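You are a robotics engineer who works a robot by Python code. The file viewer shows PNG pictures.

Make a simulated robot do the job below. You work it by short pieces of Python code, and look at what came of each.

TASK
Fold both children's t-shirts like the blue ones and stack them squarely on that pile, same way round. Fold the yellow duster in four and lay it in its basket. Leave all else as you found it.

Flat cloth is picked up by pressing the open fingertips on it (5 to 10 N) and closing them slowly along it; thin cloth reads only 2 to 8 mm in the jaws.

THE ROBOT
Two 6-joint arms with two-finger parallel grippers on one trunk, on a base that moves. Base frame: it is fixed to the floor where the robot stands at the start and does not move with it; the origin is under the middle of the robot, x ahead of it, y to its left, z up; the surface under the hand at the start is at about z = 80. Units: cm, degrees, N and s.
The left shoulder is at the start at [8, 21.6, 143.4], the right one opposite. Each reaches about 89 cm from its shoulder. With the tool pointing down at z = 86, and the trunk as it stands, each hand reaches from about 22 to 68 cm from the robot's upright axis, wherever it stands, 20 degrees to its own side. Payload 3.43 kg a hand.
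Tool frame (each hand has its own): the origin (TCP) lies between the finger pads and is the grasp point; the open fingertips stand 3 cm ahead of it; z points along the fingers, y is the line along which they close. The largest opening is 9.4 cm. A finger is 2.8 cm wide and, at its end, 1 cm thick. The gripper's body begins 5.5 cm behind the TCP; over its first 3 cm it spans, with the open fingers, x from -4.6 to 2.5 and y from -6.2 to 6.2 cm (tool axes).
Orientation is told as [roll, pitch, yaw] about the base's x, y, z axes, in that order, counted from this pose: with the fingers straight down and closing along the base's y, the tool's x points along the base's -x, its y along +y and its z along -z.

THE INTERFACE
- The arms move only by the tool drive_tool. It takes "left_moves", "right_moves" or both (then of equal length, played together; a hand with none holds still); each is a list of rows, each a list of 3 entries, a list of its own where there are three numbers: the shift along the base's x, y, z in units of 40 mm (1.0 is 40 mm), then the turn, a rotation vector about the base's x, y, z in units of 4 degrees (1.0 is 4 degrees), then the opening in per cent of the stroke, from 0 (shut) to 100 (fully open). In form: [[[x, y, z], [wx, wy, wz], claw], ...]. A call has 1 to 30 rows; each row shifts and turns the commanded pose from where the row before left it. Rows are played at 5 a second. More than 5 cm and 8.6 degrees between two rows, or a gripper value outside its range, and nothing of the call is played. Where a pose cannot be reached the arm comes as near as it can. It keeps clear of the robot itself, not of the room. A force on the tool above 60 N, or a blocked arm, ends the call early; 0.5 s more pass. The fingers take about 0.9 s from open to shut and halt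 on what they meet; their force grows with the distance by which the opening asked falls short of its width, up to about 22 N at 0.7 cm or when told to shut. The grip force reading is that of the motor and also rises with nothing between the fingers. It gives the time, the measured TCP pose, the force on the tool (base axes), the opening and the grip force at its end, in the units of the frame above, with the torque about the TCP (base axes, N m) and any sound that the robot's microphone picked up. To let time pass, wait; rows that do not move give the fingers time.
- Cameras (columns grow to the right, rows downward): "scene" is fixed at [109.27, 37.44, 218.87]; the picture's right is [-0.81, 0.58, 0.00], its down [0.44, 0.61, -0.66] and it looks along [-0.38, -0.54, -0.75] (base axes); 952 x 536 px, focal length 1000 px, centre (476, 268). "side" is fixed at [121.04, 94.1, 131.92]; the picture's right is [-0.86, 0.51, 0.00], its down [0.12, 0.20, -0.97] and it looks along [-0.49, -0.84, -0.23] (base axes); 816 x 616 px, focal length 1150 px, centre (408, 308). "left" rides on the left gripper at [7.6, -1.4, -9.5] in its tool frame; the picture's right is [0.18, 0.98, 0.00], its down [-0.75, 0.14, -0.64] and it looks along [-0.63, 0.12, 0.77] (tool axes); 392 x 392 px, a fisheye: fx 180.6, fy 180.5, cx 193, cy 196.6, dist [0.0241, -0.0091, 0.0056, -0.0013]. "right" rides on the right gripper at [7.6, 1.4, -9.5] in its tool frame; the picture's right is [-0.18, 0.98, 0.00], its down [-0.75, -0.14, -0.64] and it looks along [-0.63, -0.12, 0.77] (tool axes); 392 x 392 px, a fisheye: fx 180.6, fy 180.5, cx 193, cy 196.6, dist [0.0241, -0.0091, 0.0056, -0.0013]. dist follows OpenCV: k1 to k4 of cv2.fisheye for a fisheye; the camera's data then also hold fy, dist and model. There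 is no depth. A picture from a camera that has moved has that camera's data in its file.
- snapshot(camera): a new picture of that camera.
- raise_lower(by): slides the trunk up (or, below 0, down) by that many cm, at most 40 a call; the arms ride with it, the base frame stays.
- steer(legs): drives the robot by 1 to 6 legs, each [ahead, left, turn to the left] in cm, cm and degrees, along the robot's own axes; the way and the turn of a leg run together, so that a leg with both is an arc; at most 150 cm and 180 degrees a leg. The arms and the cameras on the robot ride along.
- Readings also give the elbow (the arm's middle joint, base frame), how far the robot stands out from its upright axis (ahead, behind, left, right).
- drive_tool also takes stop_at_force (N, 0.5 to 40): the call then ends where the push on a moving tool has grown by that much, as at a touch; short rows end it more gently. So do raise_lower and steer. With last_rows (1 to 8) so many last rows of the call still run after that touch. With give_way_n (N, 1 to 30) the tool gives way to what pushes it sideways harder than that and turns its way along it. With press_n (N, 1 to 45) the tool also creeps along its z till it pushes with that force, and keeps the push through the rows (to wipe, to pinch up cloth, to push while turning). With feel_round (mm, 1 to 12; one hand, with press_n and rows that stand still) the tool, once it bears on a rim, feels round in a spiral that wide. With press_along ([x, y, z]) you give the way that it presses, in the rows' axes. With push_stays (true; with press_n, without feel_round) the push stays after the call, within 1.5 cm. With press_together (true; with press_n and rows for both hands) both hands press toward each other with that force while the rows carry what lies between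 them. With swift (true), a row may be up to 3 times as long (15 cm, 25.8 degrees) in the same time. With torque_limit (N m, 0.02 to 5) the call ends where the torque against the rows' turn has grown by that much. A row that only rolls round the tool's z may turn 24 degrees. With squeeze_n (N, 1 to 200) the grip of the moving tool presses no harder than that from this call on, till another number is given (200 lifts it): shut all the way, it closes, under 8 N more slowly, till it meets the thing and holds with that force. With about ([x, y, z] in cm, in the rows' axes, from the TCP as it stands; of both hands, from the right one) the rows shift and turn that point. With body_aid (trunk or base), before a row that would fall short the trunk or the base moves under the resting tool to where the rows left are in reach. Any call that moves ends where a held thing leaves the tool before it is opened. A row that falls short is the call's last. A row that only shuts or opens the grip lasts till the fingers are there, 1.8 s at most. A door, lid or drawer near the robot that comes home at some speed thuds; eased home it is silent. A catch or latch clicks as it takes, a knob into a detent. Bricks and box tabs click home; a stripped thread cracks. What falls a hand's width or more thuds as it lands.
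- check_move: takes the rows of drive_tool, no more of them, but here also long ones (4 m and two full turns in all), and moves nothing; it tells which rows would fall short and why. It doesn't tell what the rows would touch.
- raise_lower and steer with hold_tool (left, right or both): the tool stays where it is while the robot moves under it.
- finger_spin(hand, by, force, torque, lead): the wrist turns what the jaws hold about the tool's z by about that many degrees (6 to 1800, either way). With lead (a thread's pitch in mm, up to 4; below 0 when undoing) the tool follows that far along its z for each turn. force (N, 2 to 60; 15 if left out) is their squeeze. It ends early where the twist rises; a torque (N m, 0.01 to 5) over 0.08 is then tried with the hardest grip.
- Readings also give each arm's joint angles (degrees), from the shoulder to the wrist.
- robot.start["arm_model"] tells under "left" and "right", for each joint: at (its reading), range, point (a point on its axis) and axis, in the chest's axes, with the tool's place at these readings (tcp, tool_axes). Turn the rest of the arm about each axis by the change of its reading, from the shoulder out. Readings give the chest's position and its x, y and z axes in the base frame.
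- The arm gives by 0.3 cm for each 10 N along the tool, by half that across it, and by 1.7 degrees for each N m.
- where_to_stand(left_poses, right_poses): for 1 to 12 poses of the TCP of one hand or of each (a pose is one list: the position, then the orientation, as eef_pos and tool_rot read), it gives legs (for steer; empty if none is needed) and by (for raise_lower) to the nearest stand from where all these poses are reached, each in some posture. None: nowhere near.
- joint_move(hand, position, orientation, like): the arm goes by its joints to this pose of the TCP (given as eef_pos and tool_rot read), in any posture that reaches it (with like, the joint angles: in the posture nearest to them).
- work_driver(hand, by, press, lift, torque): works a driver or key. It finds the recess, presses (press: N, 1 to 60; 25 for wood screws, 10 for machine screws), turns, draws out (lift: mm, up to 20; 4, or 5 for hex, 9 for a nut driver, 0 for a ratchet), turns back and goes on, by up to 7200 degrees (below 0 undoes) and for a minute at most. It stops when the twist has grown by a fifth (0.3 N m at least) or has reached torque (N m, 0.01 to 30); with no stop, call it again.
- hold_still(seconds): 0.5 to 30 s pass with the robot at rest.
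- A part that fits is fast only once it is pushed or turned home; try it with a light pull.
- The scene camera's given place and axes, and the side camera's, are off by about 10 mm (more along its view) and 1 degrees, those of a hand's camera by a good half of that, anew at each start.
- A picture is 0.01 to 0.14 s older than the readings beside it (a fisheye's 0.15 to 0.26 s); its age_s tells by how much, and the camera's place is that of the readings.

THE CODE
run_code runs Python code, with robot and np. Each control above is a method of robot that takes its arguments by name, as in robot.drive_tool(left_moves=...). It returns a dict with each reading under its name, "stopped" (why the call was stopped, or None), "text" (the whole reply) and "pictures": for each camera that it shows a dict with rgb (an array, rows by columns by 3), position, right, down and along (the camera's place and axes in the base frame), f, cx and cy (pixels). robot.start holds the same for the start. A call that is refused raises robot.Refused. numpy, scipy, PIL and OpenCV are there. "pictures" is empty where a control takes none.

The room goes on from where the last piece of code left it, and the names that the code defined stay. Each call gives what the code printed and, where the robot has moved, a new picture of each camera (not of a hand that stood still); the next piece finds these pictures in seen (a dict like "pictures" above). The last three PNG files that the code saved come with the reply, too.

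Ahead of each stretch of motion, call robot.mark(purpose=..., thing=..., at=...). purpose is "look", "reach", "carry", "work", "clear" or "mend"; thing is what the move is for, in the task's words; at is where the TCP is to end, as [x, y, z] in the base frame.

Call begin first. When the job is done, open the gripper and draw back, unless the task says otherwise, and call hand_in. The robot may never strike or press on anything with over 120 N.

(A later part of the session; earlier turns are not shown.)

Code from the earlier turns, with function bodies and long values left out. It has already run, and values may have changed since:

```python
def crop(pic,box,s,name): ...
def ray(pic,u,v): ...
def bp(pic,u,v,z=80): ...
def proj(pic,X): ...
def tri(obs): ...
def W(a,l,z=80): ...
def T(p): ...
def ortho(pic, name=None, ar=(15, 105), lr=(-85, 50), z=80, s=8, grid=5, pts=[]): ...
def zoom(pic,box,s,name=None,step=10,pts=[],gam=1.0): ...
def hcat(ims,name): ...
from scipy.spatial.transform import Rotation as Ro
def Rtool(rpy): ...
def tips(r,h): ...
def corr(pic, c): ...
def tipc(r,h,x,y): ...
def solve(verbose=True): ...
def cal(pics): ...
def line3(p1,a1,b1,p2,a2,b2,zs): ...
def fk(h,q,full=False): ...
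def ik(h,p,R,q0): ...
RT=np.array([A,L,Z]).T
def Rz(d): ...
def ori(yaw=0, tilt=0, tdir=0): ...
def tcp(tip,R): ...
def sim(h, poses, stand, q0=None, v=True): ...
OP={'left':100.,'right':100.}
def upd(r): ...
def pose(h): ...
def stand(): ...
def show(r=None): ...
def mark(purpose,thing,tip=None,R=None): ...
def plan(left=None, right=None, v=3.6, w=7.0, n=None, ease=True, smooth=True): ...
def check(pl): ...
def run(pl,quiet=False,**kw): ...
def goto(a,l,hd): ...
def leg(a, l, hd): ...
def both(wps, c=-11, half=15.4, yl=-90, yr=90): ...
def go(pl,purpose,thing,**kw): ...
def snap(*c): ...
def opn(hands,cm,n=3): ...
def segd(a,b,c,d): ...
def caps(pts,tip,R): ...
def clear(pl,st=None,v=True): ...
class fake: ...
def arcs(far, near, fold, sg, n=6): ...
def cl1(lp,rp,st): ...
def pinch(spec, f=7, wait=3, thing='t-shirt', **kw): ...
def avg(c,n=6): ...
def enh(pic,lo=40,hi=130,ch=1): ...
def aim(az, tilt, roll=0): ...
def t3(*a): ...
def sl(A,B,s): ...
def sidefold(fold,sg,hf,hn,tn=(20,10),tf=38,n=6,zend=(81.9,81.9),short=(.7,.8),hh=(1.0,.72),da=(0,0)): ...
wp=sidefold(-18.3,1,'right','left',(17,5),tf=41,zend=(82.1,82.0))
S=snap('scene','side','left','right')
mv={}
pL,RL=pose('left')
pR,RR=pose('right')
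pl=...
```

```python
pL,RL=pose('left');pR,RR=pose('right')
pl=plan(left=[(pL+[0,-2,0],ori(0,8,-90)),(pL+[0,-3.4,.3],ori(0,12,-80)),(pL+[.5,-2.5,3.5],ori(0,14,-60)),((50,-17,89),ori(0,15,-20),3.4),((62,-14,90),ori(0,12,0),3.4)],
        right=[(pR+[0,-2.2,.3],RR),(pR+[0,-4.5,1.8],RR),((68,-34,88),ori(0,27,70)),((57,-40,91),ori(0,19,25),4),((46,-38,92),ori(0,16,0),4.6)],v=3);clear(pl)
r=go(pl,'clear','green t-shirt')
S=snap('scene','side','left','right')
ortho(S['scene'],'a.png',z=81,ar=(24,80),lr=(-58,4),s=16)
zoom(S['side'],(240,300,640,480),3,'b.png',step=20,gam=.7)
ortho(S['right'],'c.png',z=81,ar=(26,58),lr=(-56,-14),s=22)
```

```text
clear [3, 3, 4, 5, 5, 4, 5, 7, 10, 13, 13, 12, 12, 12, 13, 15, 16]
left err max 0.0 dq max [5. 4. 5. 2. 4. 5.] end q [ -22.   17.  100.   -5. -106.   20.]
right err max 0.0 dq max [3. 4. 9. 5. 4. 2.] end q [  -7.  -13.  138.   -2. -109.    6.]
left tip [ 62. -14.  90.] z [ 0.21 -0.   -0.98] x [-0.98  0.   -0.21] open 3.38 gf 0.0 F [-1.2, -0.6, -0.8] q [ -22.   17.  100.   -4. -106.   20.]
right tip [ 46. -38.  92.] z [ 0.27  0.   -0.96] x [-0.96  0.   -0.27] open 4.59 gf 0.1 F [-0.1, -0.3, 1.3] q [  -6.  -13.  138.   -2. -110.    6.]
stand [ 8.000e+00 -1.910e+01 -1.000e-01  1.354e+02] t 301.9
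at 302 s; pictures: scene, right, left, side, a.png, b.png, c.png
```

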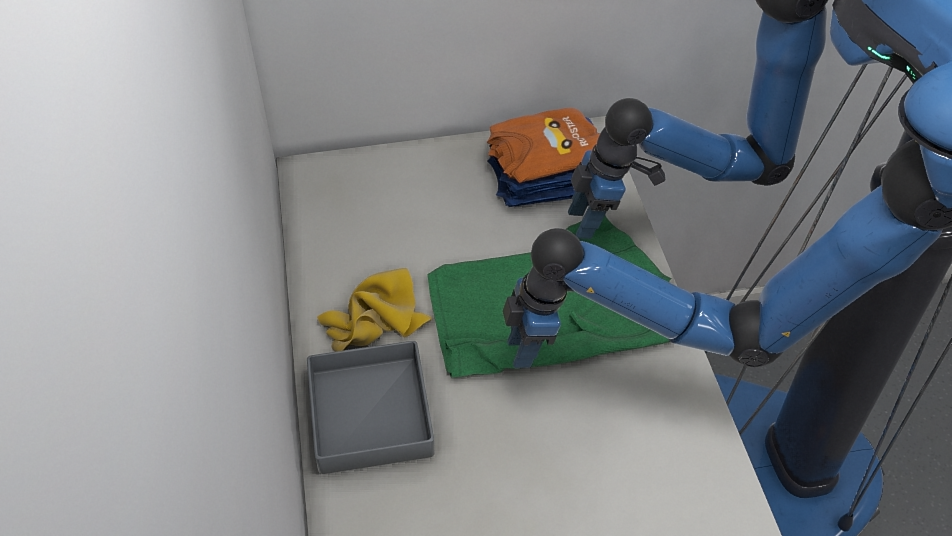

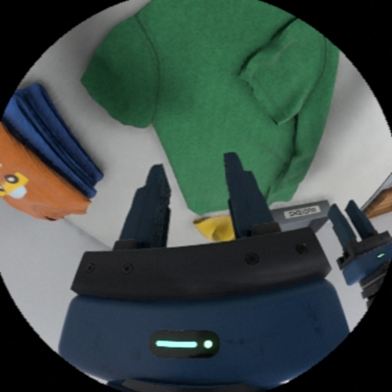

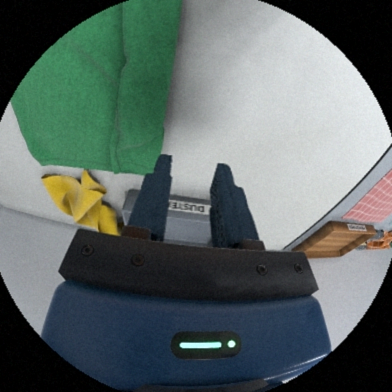

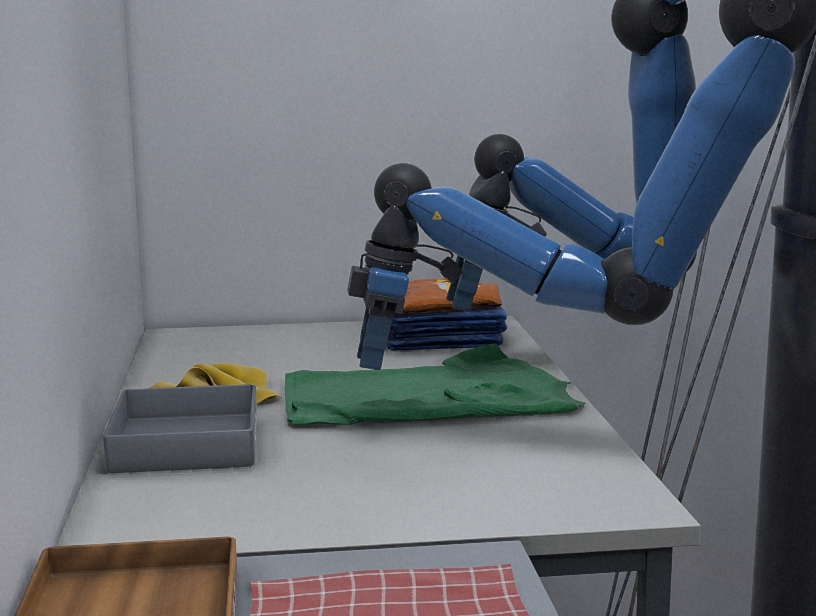

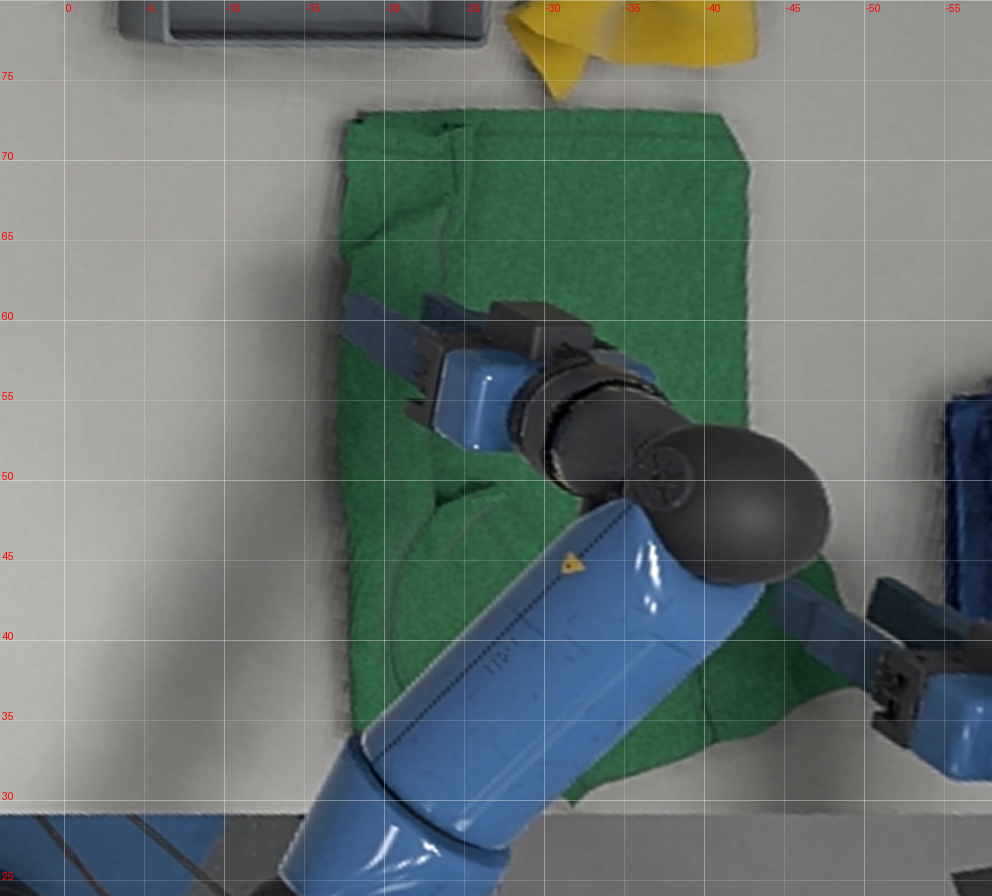

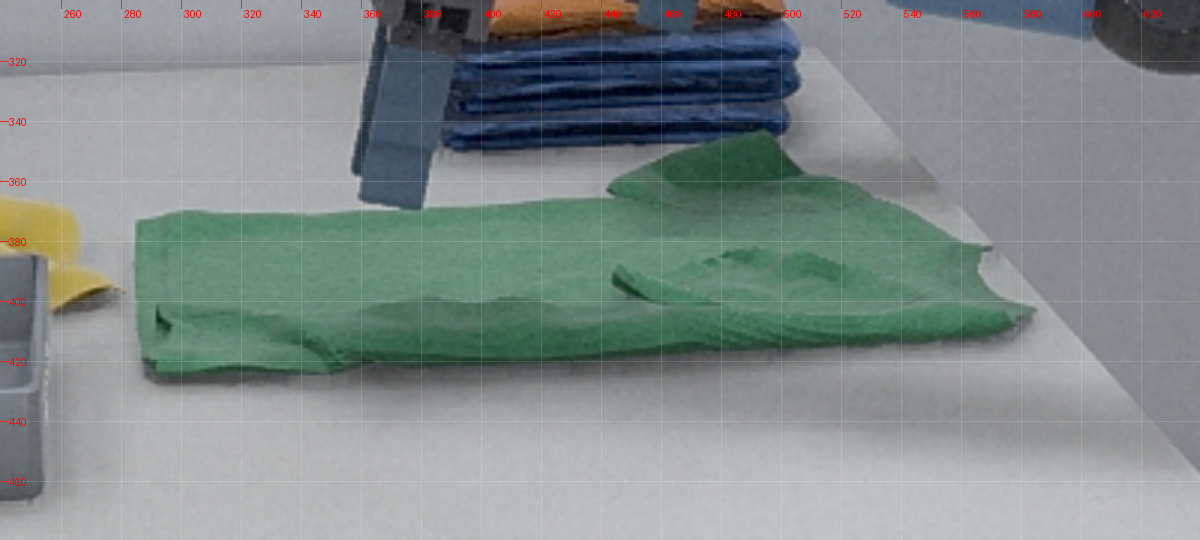

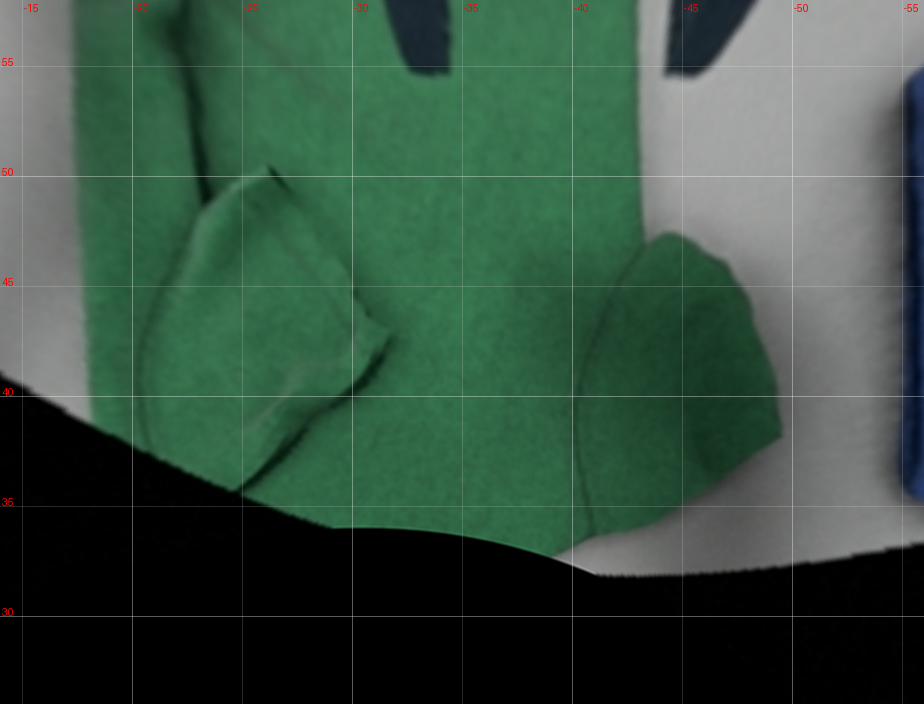

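```python
print('sleeve corner',t3((S['right'],81,81),(S['side'],494,343)))
p,R=pose('left');mark('reach','green t-shirt',p+[0,-16,0],R)
r=upd(robot.steer(legs=[leg(8,-35.2,0)]));show(r)
pl=plan(left=[((68.5,-40,86),ori(0,7,25),3.4),((69.3,-42.3,82.6),ori(0,5,35),3.4)],right=[((42.5,-49.5,89),ori(0,12,10),4),((41,-48.1,84.2),ori(0,3,90),4)],v=3);clear(pl)
r=go(pl,'reach','green t-shirt')
S=snap('scene','side','left','right')
hcat([zoom(S['left'],(110,90,290,250),4,None,step=20,gam=.7),zoom(S['right'],(110,90,290,250),4,None,step=20,gam=.7)],'a.png')
zoom(S['side'],(240,300,600,440),3,'b.png',step=20,gam=.7)
ortho(S['right'],'c.png',z=81,ar=(30,52),lr=(-56,-34),s=30)
```

```text
sleeve corner (array([ 38.1, -48.4,  82.7]), ([array([-0., -0.]), array([0., 0.])],))
left tip [ 62.  -30.4  90. ] z [ 0.21 -0.   -0.98] x [-0.98  0.   -0.21] open 3.38 gf 0.0 F [0.6, -1.0, -0.6] q [ -22.   17.  100.   -4. -106.   20.]
right tip [ 46.  -54.4  92. ] z [ 0.27  0.   -0.96] x [-0.96  0.   -0.27] open 4.59 gf 0.1 F [-1.0, 0.6, 0.7] q [  -6.  -13.  138.   -2. -110.    6.]
stand [  8.  -35.6  -0.  135.4] t 304.0
clear [16, 15, 13, 12, 12, 11, 11, 11, 10]
left err max 0.0 dq max [2. 4. 9. 0. 5. 2.] end q [-30.  45.  41.  -5. -83.  30.]
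right err max 0.0 dq max [2. 1. 5. 2. 2. 2.] end q [ -17.  -13.  125.    3. -111.   18.]
left tip [ 69.3 -42.2  82.6] z [ 0.07  0.05 -1.  ] x [-1.    0.   -0.07] open 3.38 gf 0.1 F [1.4, 0.1, 0.4] q [-30.  44.  41.  -4. -83.  30.]
right tip [ 41.  -48.   84.2] z [-0.    0.05 -1.  ] x [-1. -0.  0.] open 4.03 gf 0.1 F [0.0, 0.3, 0.9] q [ -17.  -13.  125.    3. -111.   18.]
stand [  8.  -35.5   0.  135.4] t 306.1
at 306 s; pictures: scene, right, left, side, a.png, b.png, c.png
```

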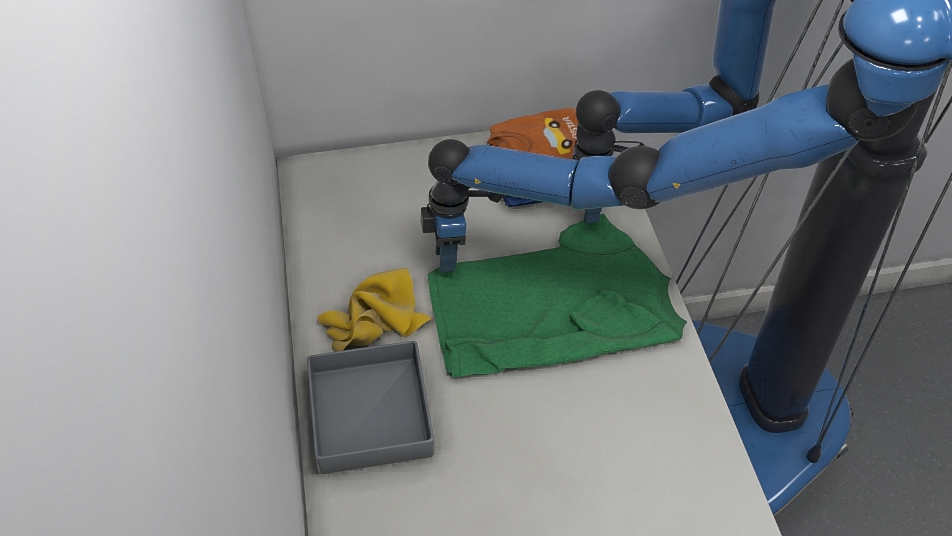

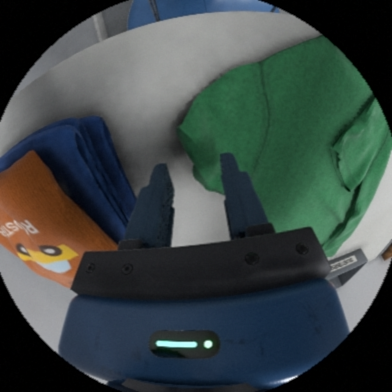

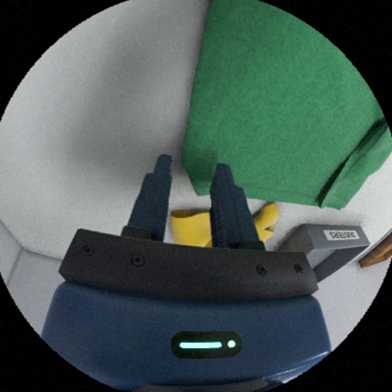

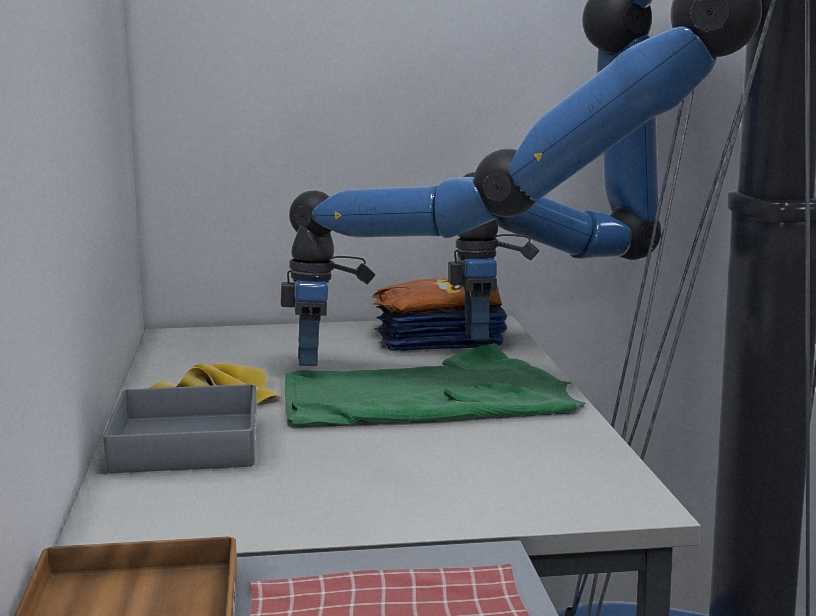

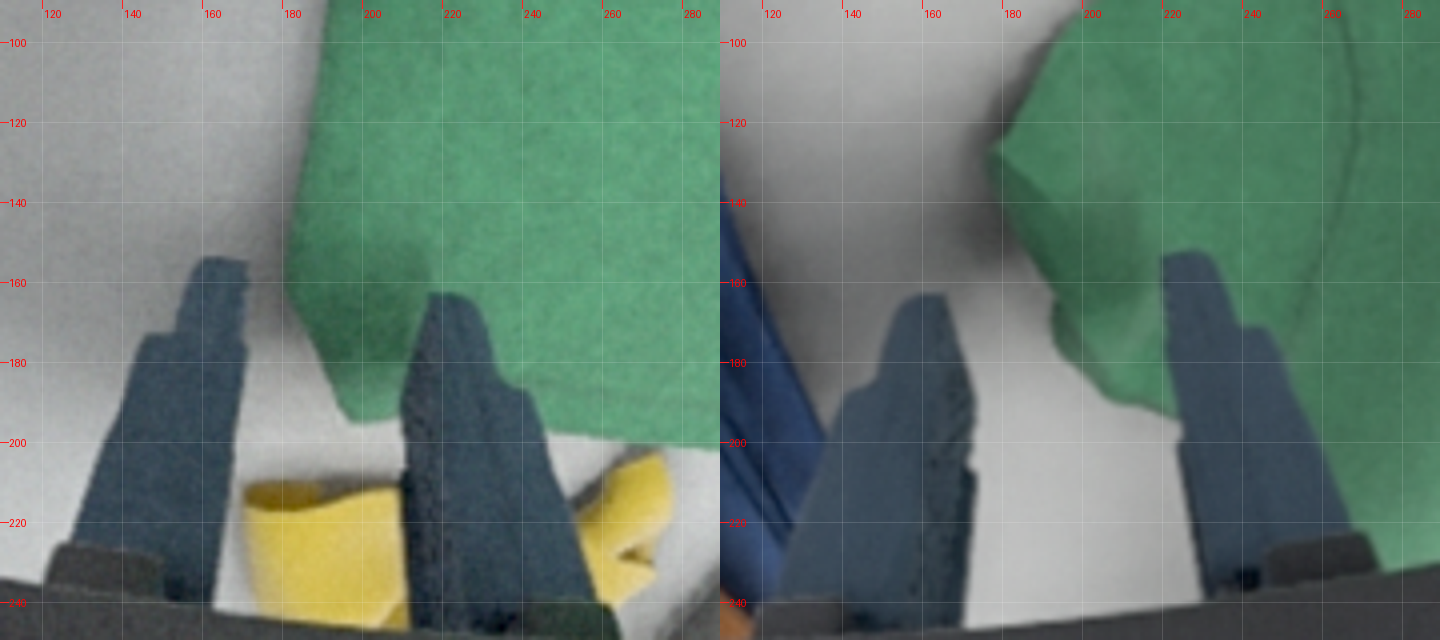

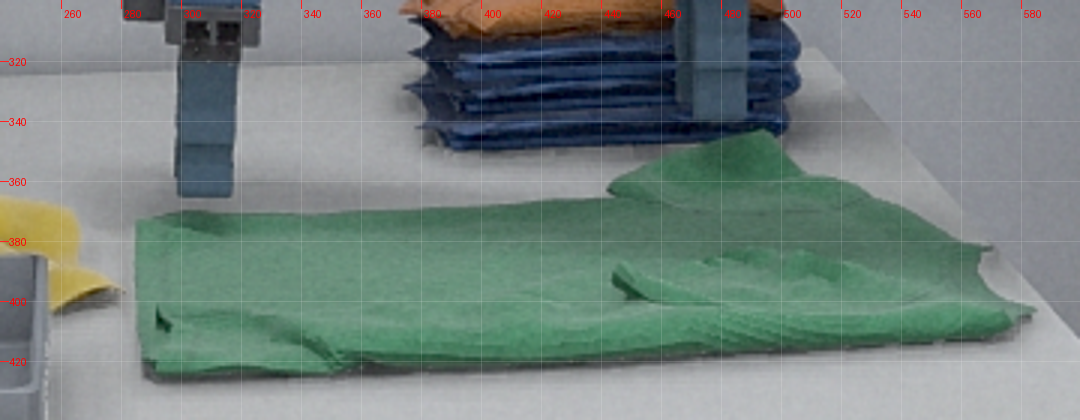

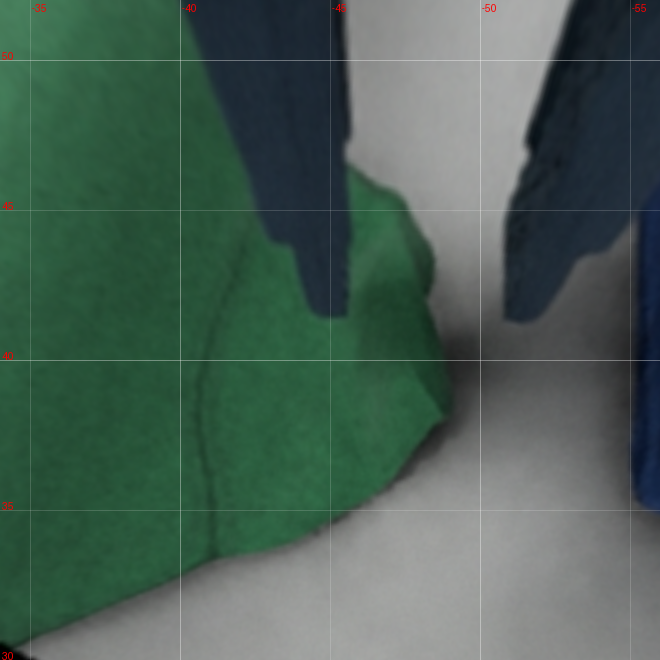

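```python
r=pinch({'left':((0.2,-0.25,-2.0),(0,1.6,0)),'right':((-.3,0.3,-3.4),(0,1.8,0))},thing='green t-shirt')
S=snap('scene','side','left','right')
hcat([zoom(S['left'],(110,90,290,250),4,None,step=20,gam=.7),zoom(S['right'],(110,90,290,250),4,None,step=20,gam=.7)],'a.png')
wp=sidefold((-35.2,-35.7),-1,'left','right',(17,3),tf=41,zend=(82.2,82.4),short=(.3,.6));pl=plan(**wp,v=2.2);clear(pl);check(pl);print(pl['left']['tips'][-1],pl['right']['tips'][-1])
```

```text
left tip [ 69.6 -40.9  80.3] z [ 0.08  0.05 -1.  ] x [-1.    0.   -0.07] open 0.43 gf 6.8 F [0.3, -1.9, 6.7] q [-28.  46.  34.  -5. -78.  29.]
right tip [ 40.6 -45.9  80.4] z [ 0.    0.05 -1.  ] x [-1. -0. -0.] open 0.47 gf 6.5 F [-0.8, -0.8, 6.6] q [ -22.  -14.  118.    2. -104.   23.]
stand [  7.9 -35.5   0.  135.4] t 314.0
clear [10, 10, 11, 11, 10, 9, 9, 8, 7, 6, 5, 5, 5, 5, 4]
left err max 0.0 dq max [3. 3. 8. 4. 4. 4.] end q [ -2.  28.  60.  38. -83.   0.]
right err max 0.0 dq max [4. 3. 5. 3. 3. 3.] end q [ -50.    6.  102.    2. -105.   51.]
14 rows: every row is in reach
[ 69.63893511 -29.77891744  82.2       ] [ 40.61906987 -26.13891311  82.4       ]
at 314 s; pictures: scene, right, left, side, a.png
```

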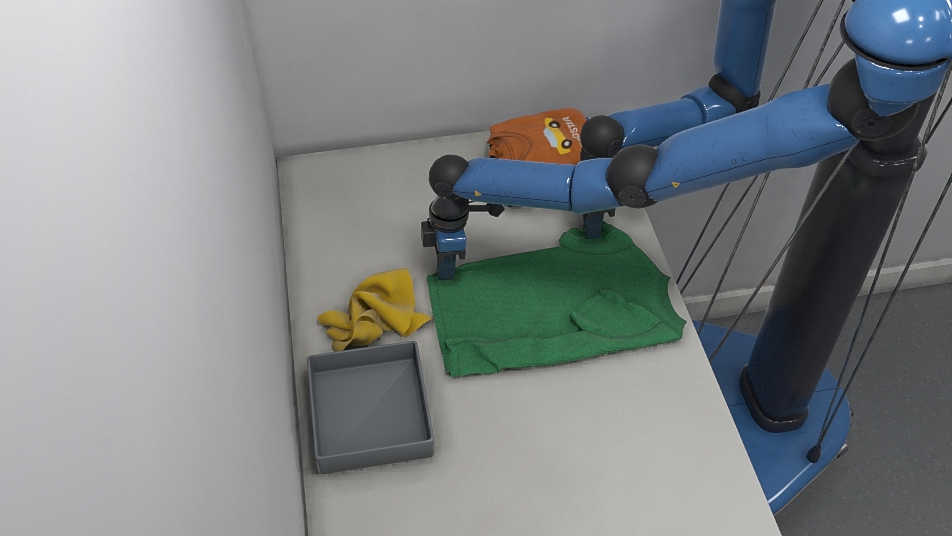

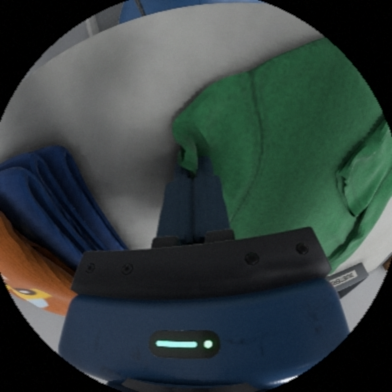

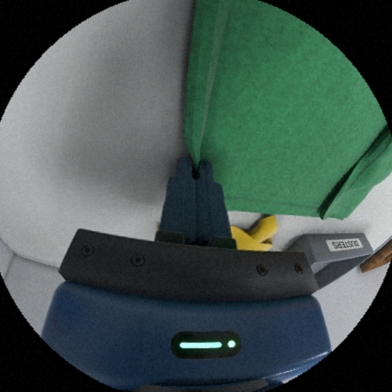

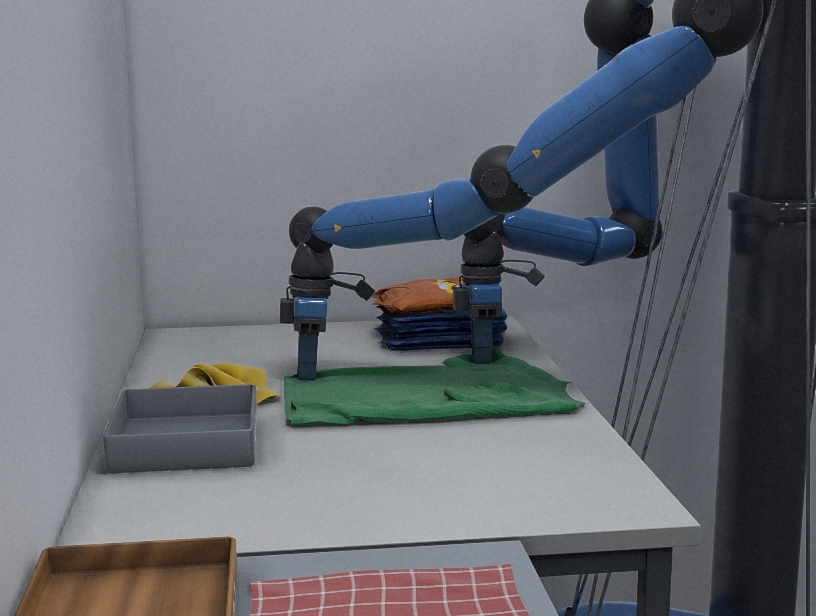

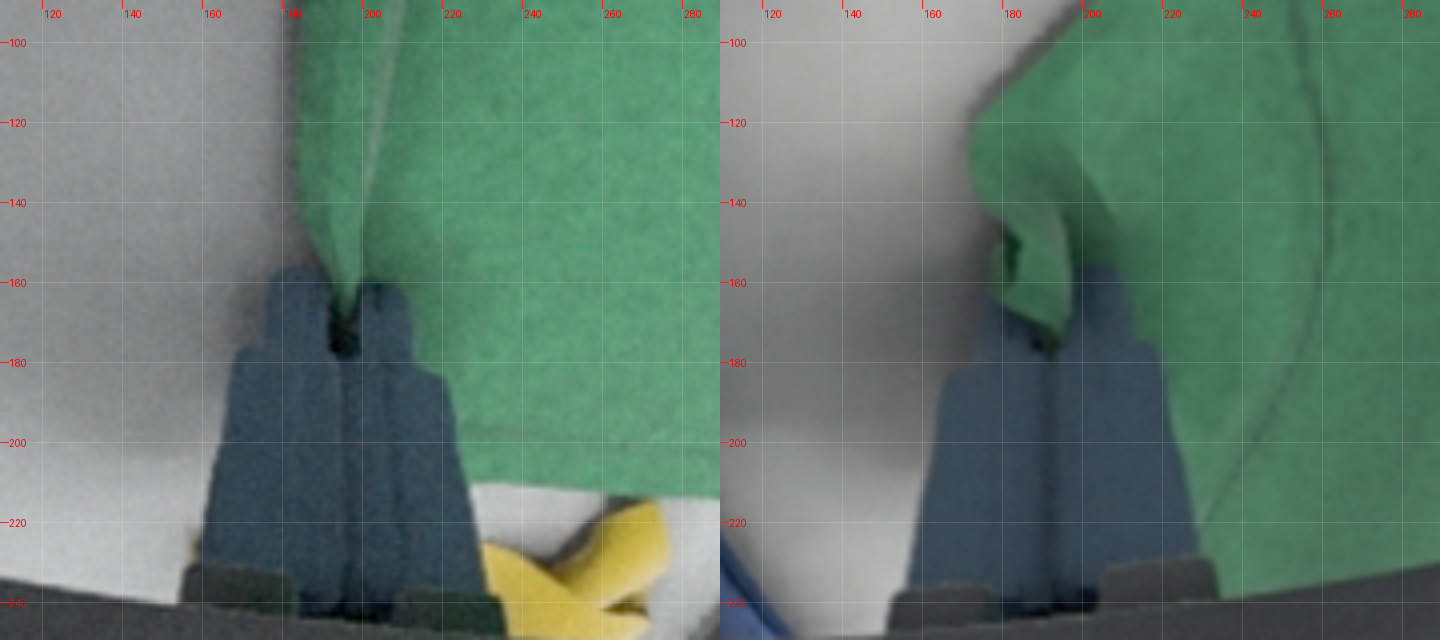

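```python
wp=sidefold((-34.7,-35.7),-1,'left','right',(17,4),tf=41,zend=(82.3,82.8),short=(-.4,.3),hh=(.95,.72));pl=plan(**wp,v=2.2);clear(pl)
r=go(pl,'work','green t-shirt')
S=snap('scene','side','left','right')
ortho(S['scene'],'a.png',z=81,ar=(24,80),lr=(-58,4),s=16)
zoom(S['side'],(240,300,640,480),3,'b.png',step=20,gam=.7)
hcat([zoom(S['left'],(60,0,330,260),3,None,step=20,gam=.7),zoom(S['right'],(60,0,330,260),3,None,step=20,gam=.7)],'c.png')
```

```text
clear [10, 10, 11, 11, 10, 10, 9, 8, 7, 6, 6, 5, 5, 5, 5]
left err max 0.0 dq max [3. 3. 8. 4. 4. 4.] end q [  0.  28.  60.  38. -85.  -1.]
right err max 0.0 dq max [4. 3. 5. 3. 3. 3.] end q [ -50.    6.  103.    3. -105.   51.]
left tip [ 69.5 -27.9  81.8] z [ 0.07 -0.62 -0.78] x [-1.   -0.05 -0.06] open 0.4 gf 6.1 F [0.6, -0.5, 0.2] q [  0.  28.  60.  38. -84.  -2.]
right tip [ 40.7 -25.8  82.5] z [-0.01  0.08 -1.  ] x [-1.    0.    0.01] open 0.47 gf 6.7 F [-0.8, 0.7, 1.1] q [ -50.    6.  102.    3. -105.   51.]
stand [  8.  -35.5   0.  135.4] t 317.4
at 318 s; pictures: scene, right, left, side, a.png, b.png, c.png
```

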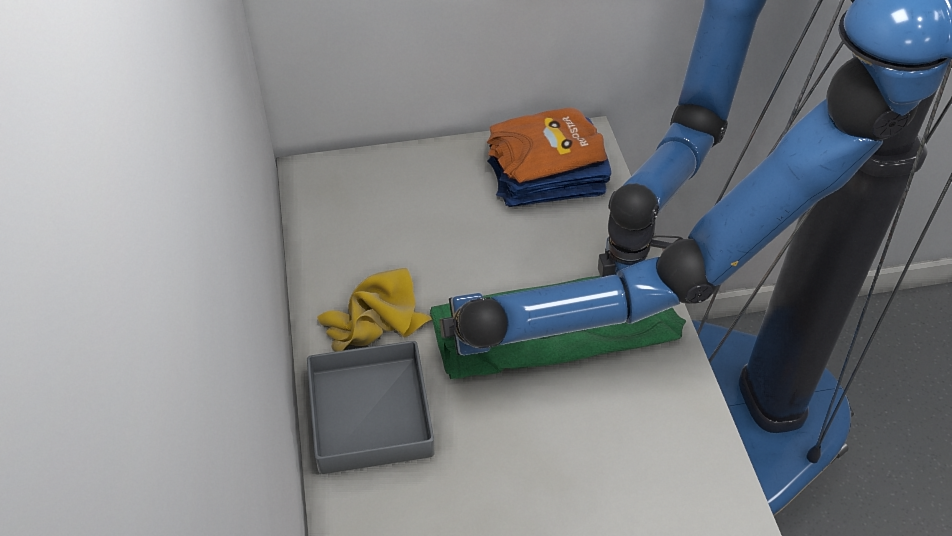

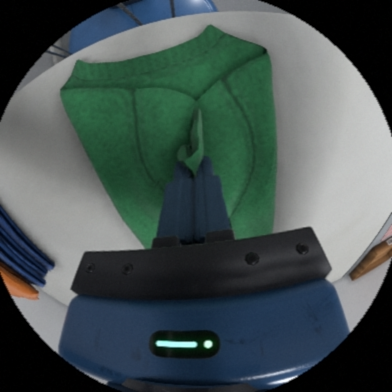

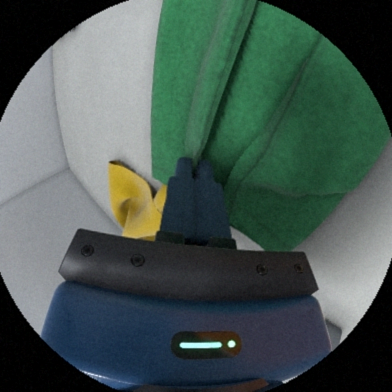

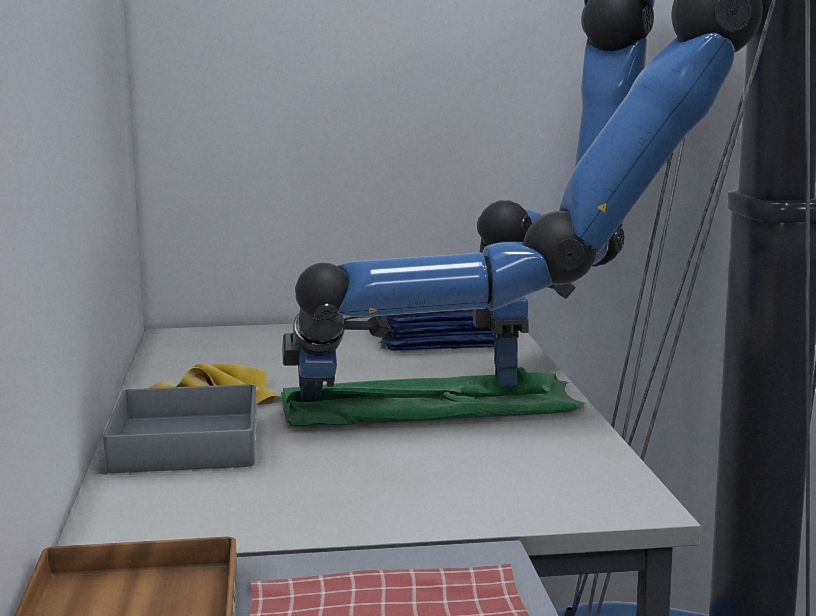

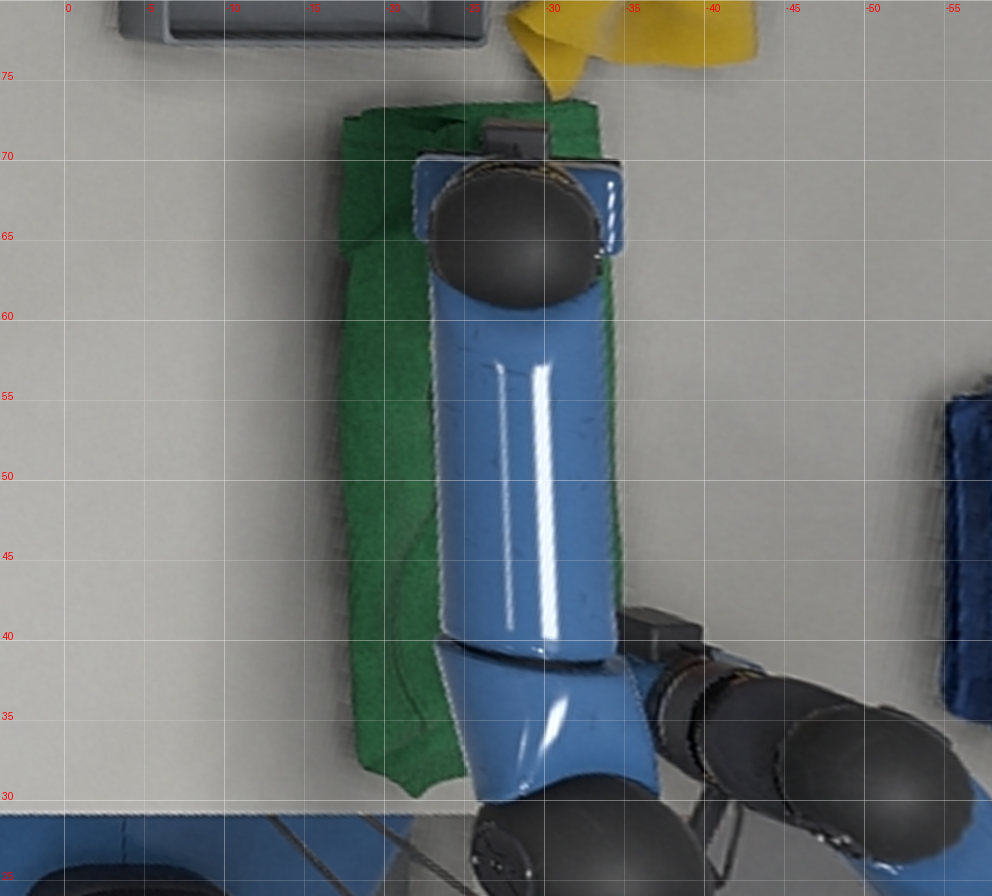

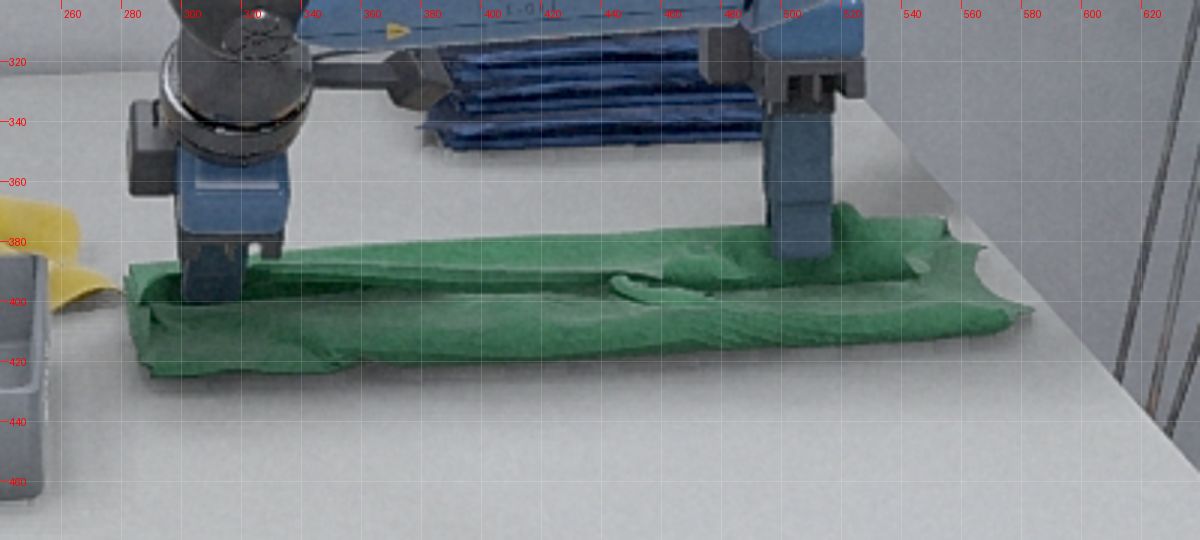

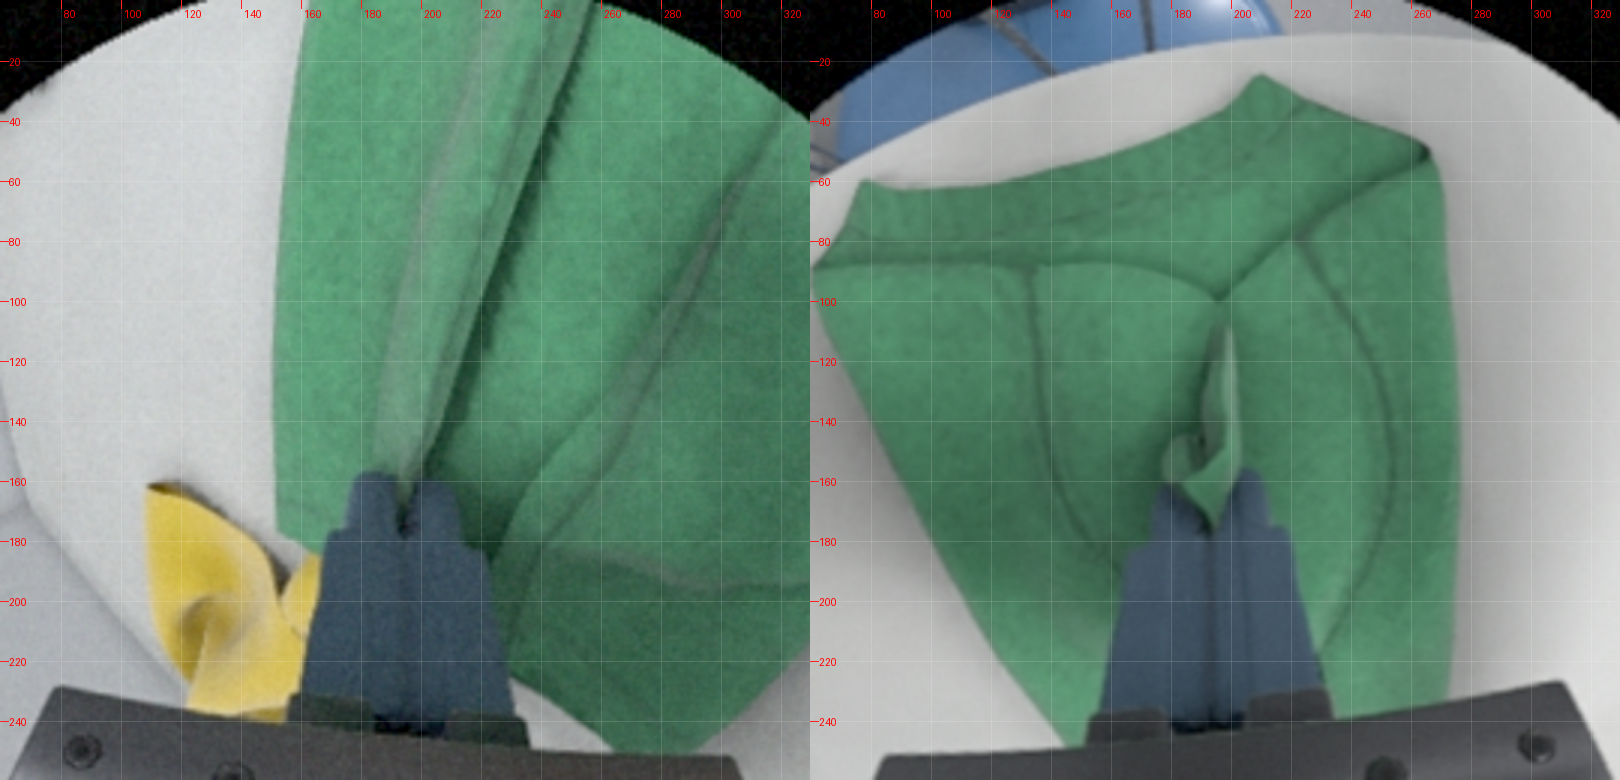

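```python
ortho(S['right'],'a.png',z=81,ar=(27,50),lr=(-42,-12),s=28)
ortho(S['left'],'b.png',z=81,ar=(52,78),lr=(-42,-12),s=28)
```

```text
at 318 s; pictures: a.png, b.png
```

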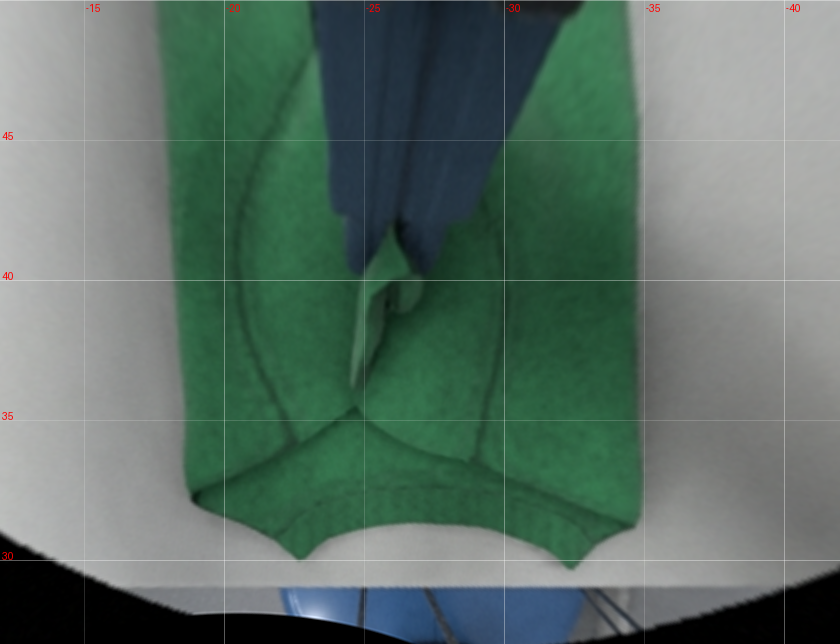

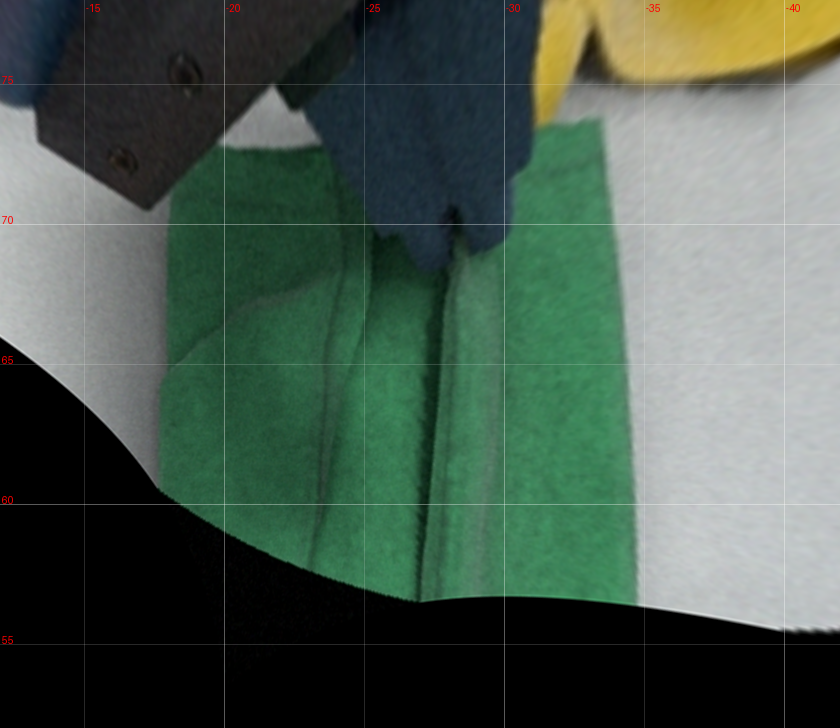

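```python
pL,RL=pose('left');pR,RR=pose('right')
pl=plan(left=[(pL+[0,-1.8,1.2],RL),(pL+[0,-3.2,.2],RL)],right=[(pR+[0,-1.8,1.6],RR),(pR+[0,-3.0,-.1],RR)],v=1.3)
r=go(pl,'work','green t-shirt')
S=snap('scene','side','left','right')
ortho(S['right'],'a.png',z=81,ar=(27,50),lr=(-42,-12),s=28)
ortho(S['left'],'b.png',z=81,ar=(52,78),lr=(-42,-12),s=28)
zoom(S['side'],(240,300,640,480),3,'c.png',step=20,gam=.7)
```

```text
left tip [ 69.6 -31.1  82. ] z [ 0.07 -0.62 -0.78] x [-1.   -0.05 -0.06] open 0.4 gf 5.9 F [-0.2, 1.7, 0.8] q [ -3.  28.  60.  38. -82.   2.]
right tip [ 40.7 -28.8  82.4] z [-0.01  0.08 -1.  ] x [-1.    0.    0.01] open 0.47 gf 6.5 F [-0.8, 0.8, 1.0] q [ -47.    2.  107.    3. -105.   48.]
stand [  8.  -35.4   0.  135.4] t 319.0
at 319 s; pictures: scene, right, left, side, a.png, b.png, c.png
```

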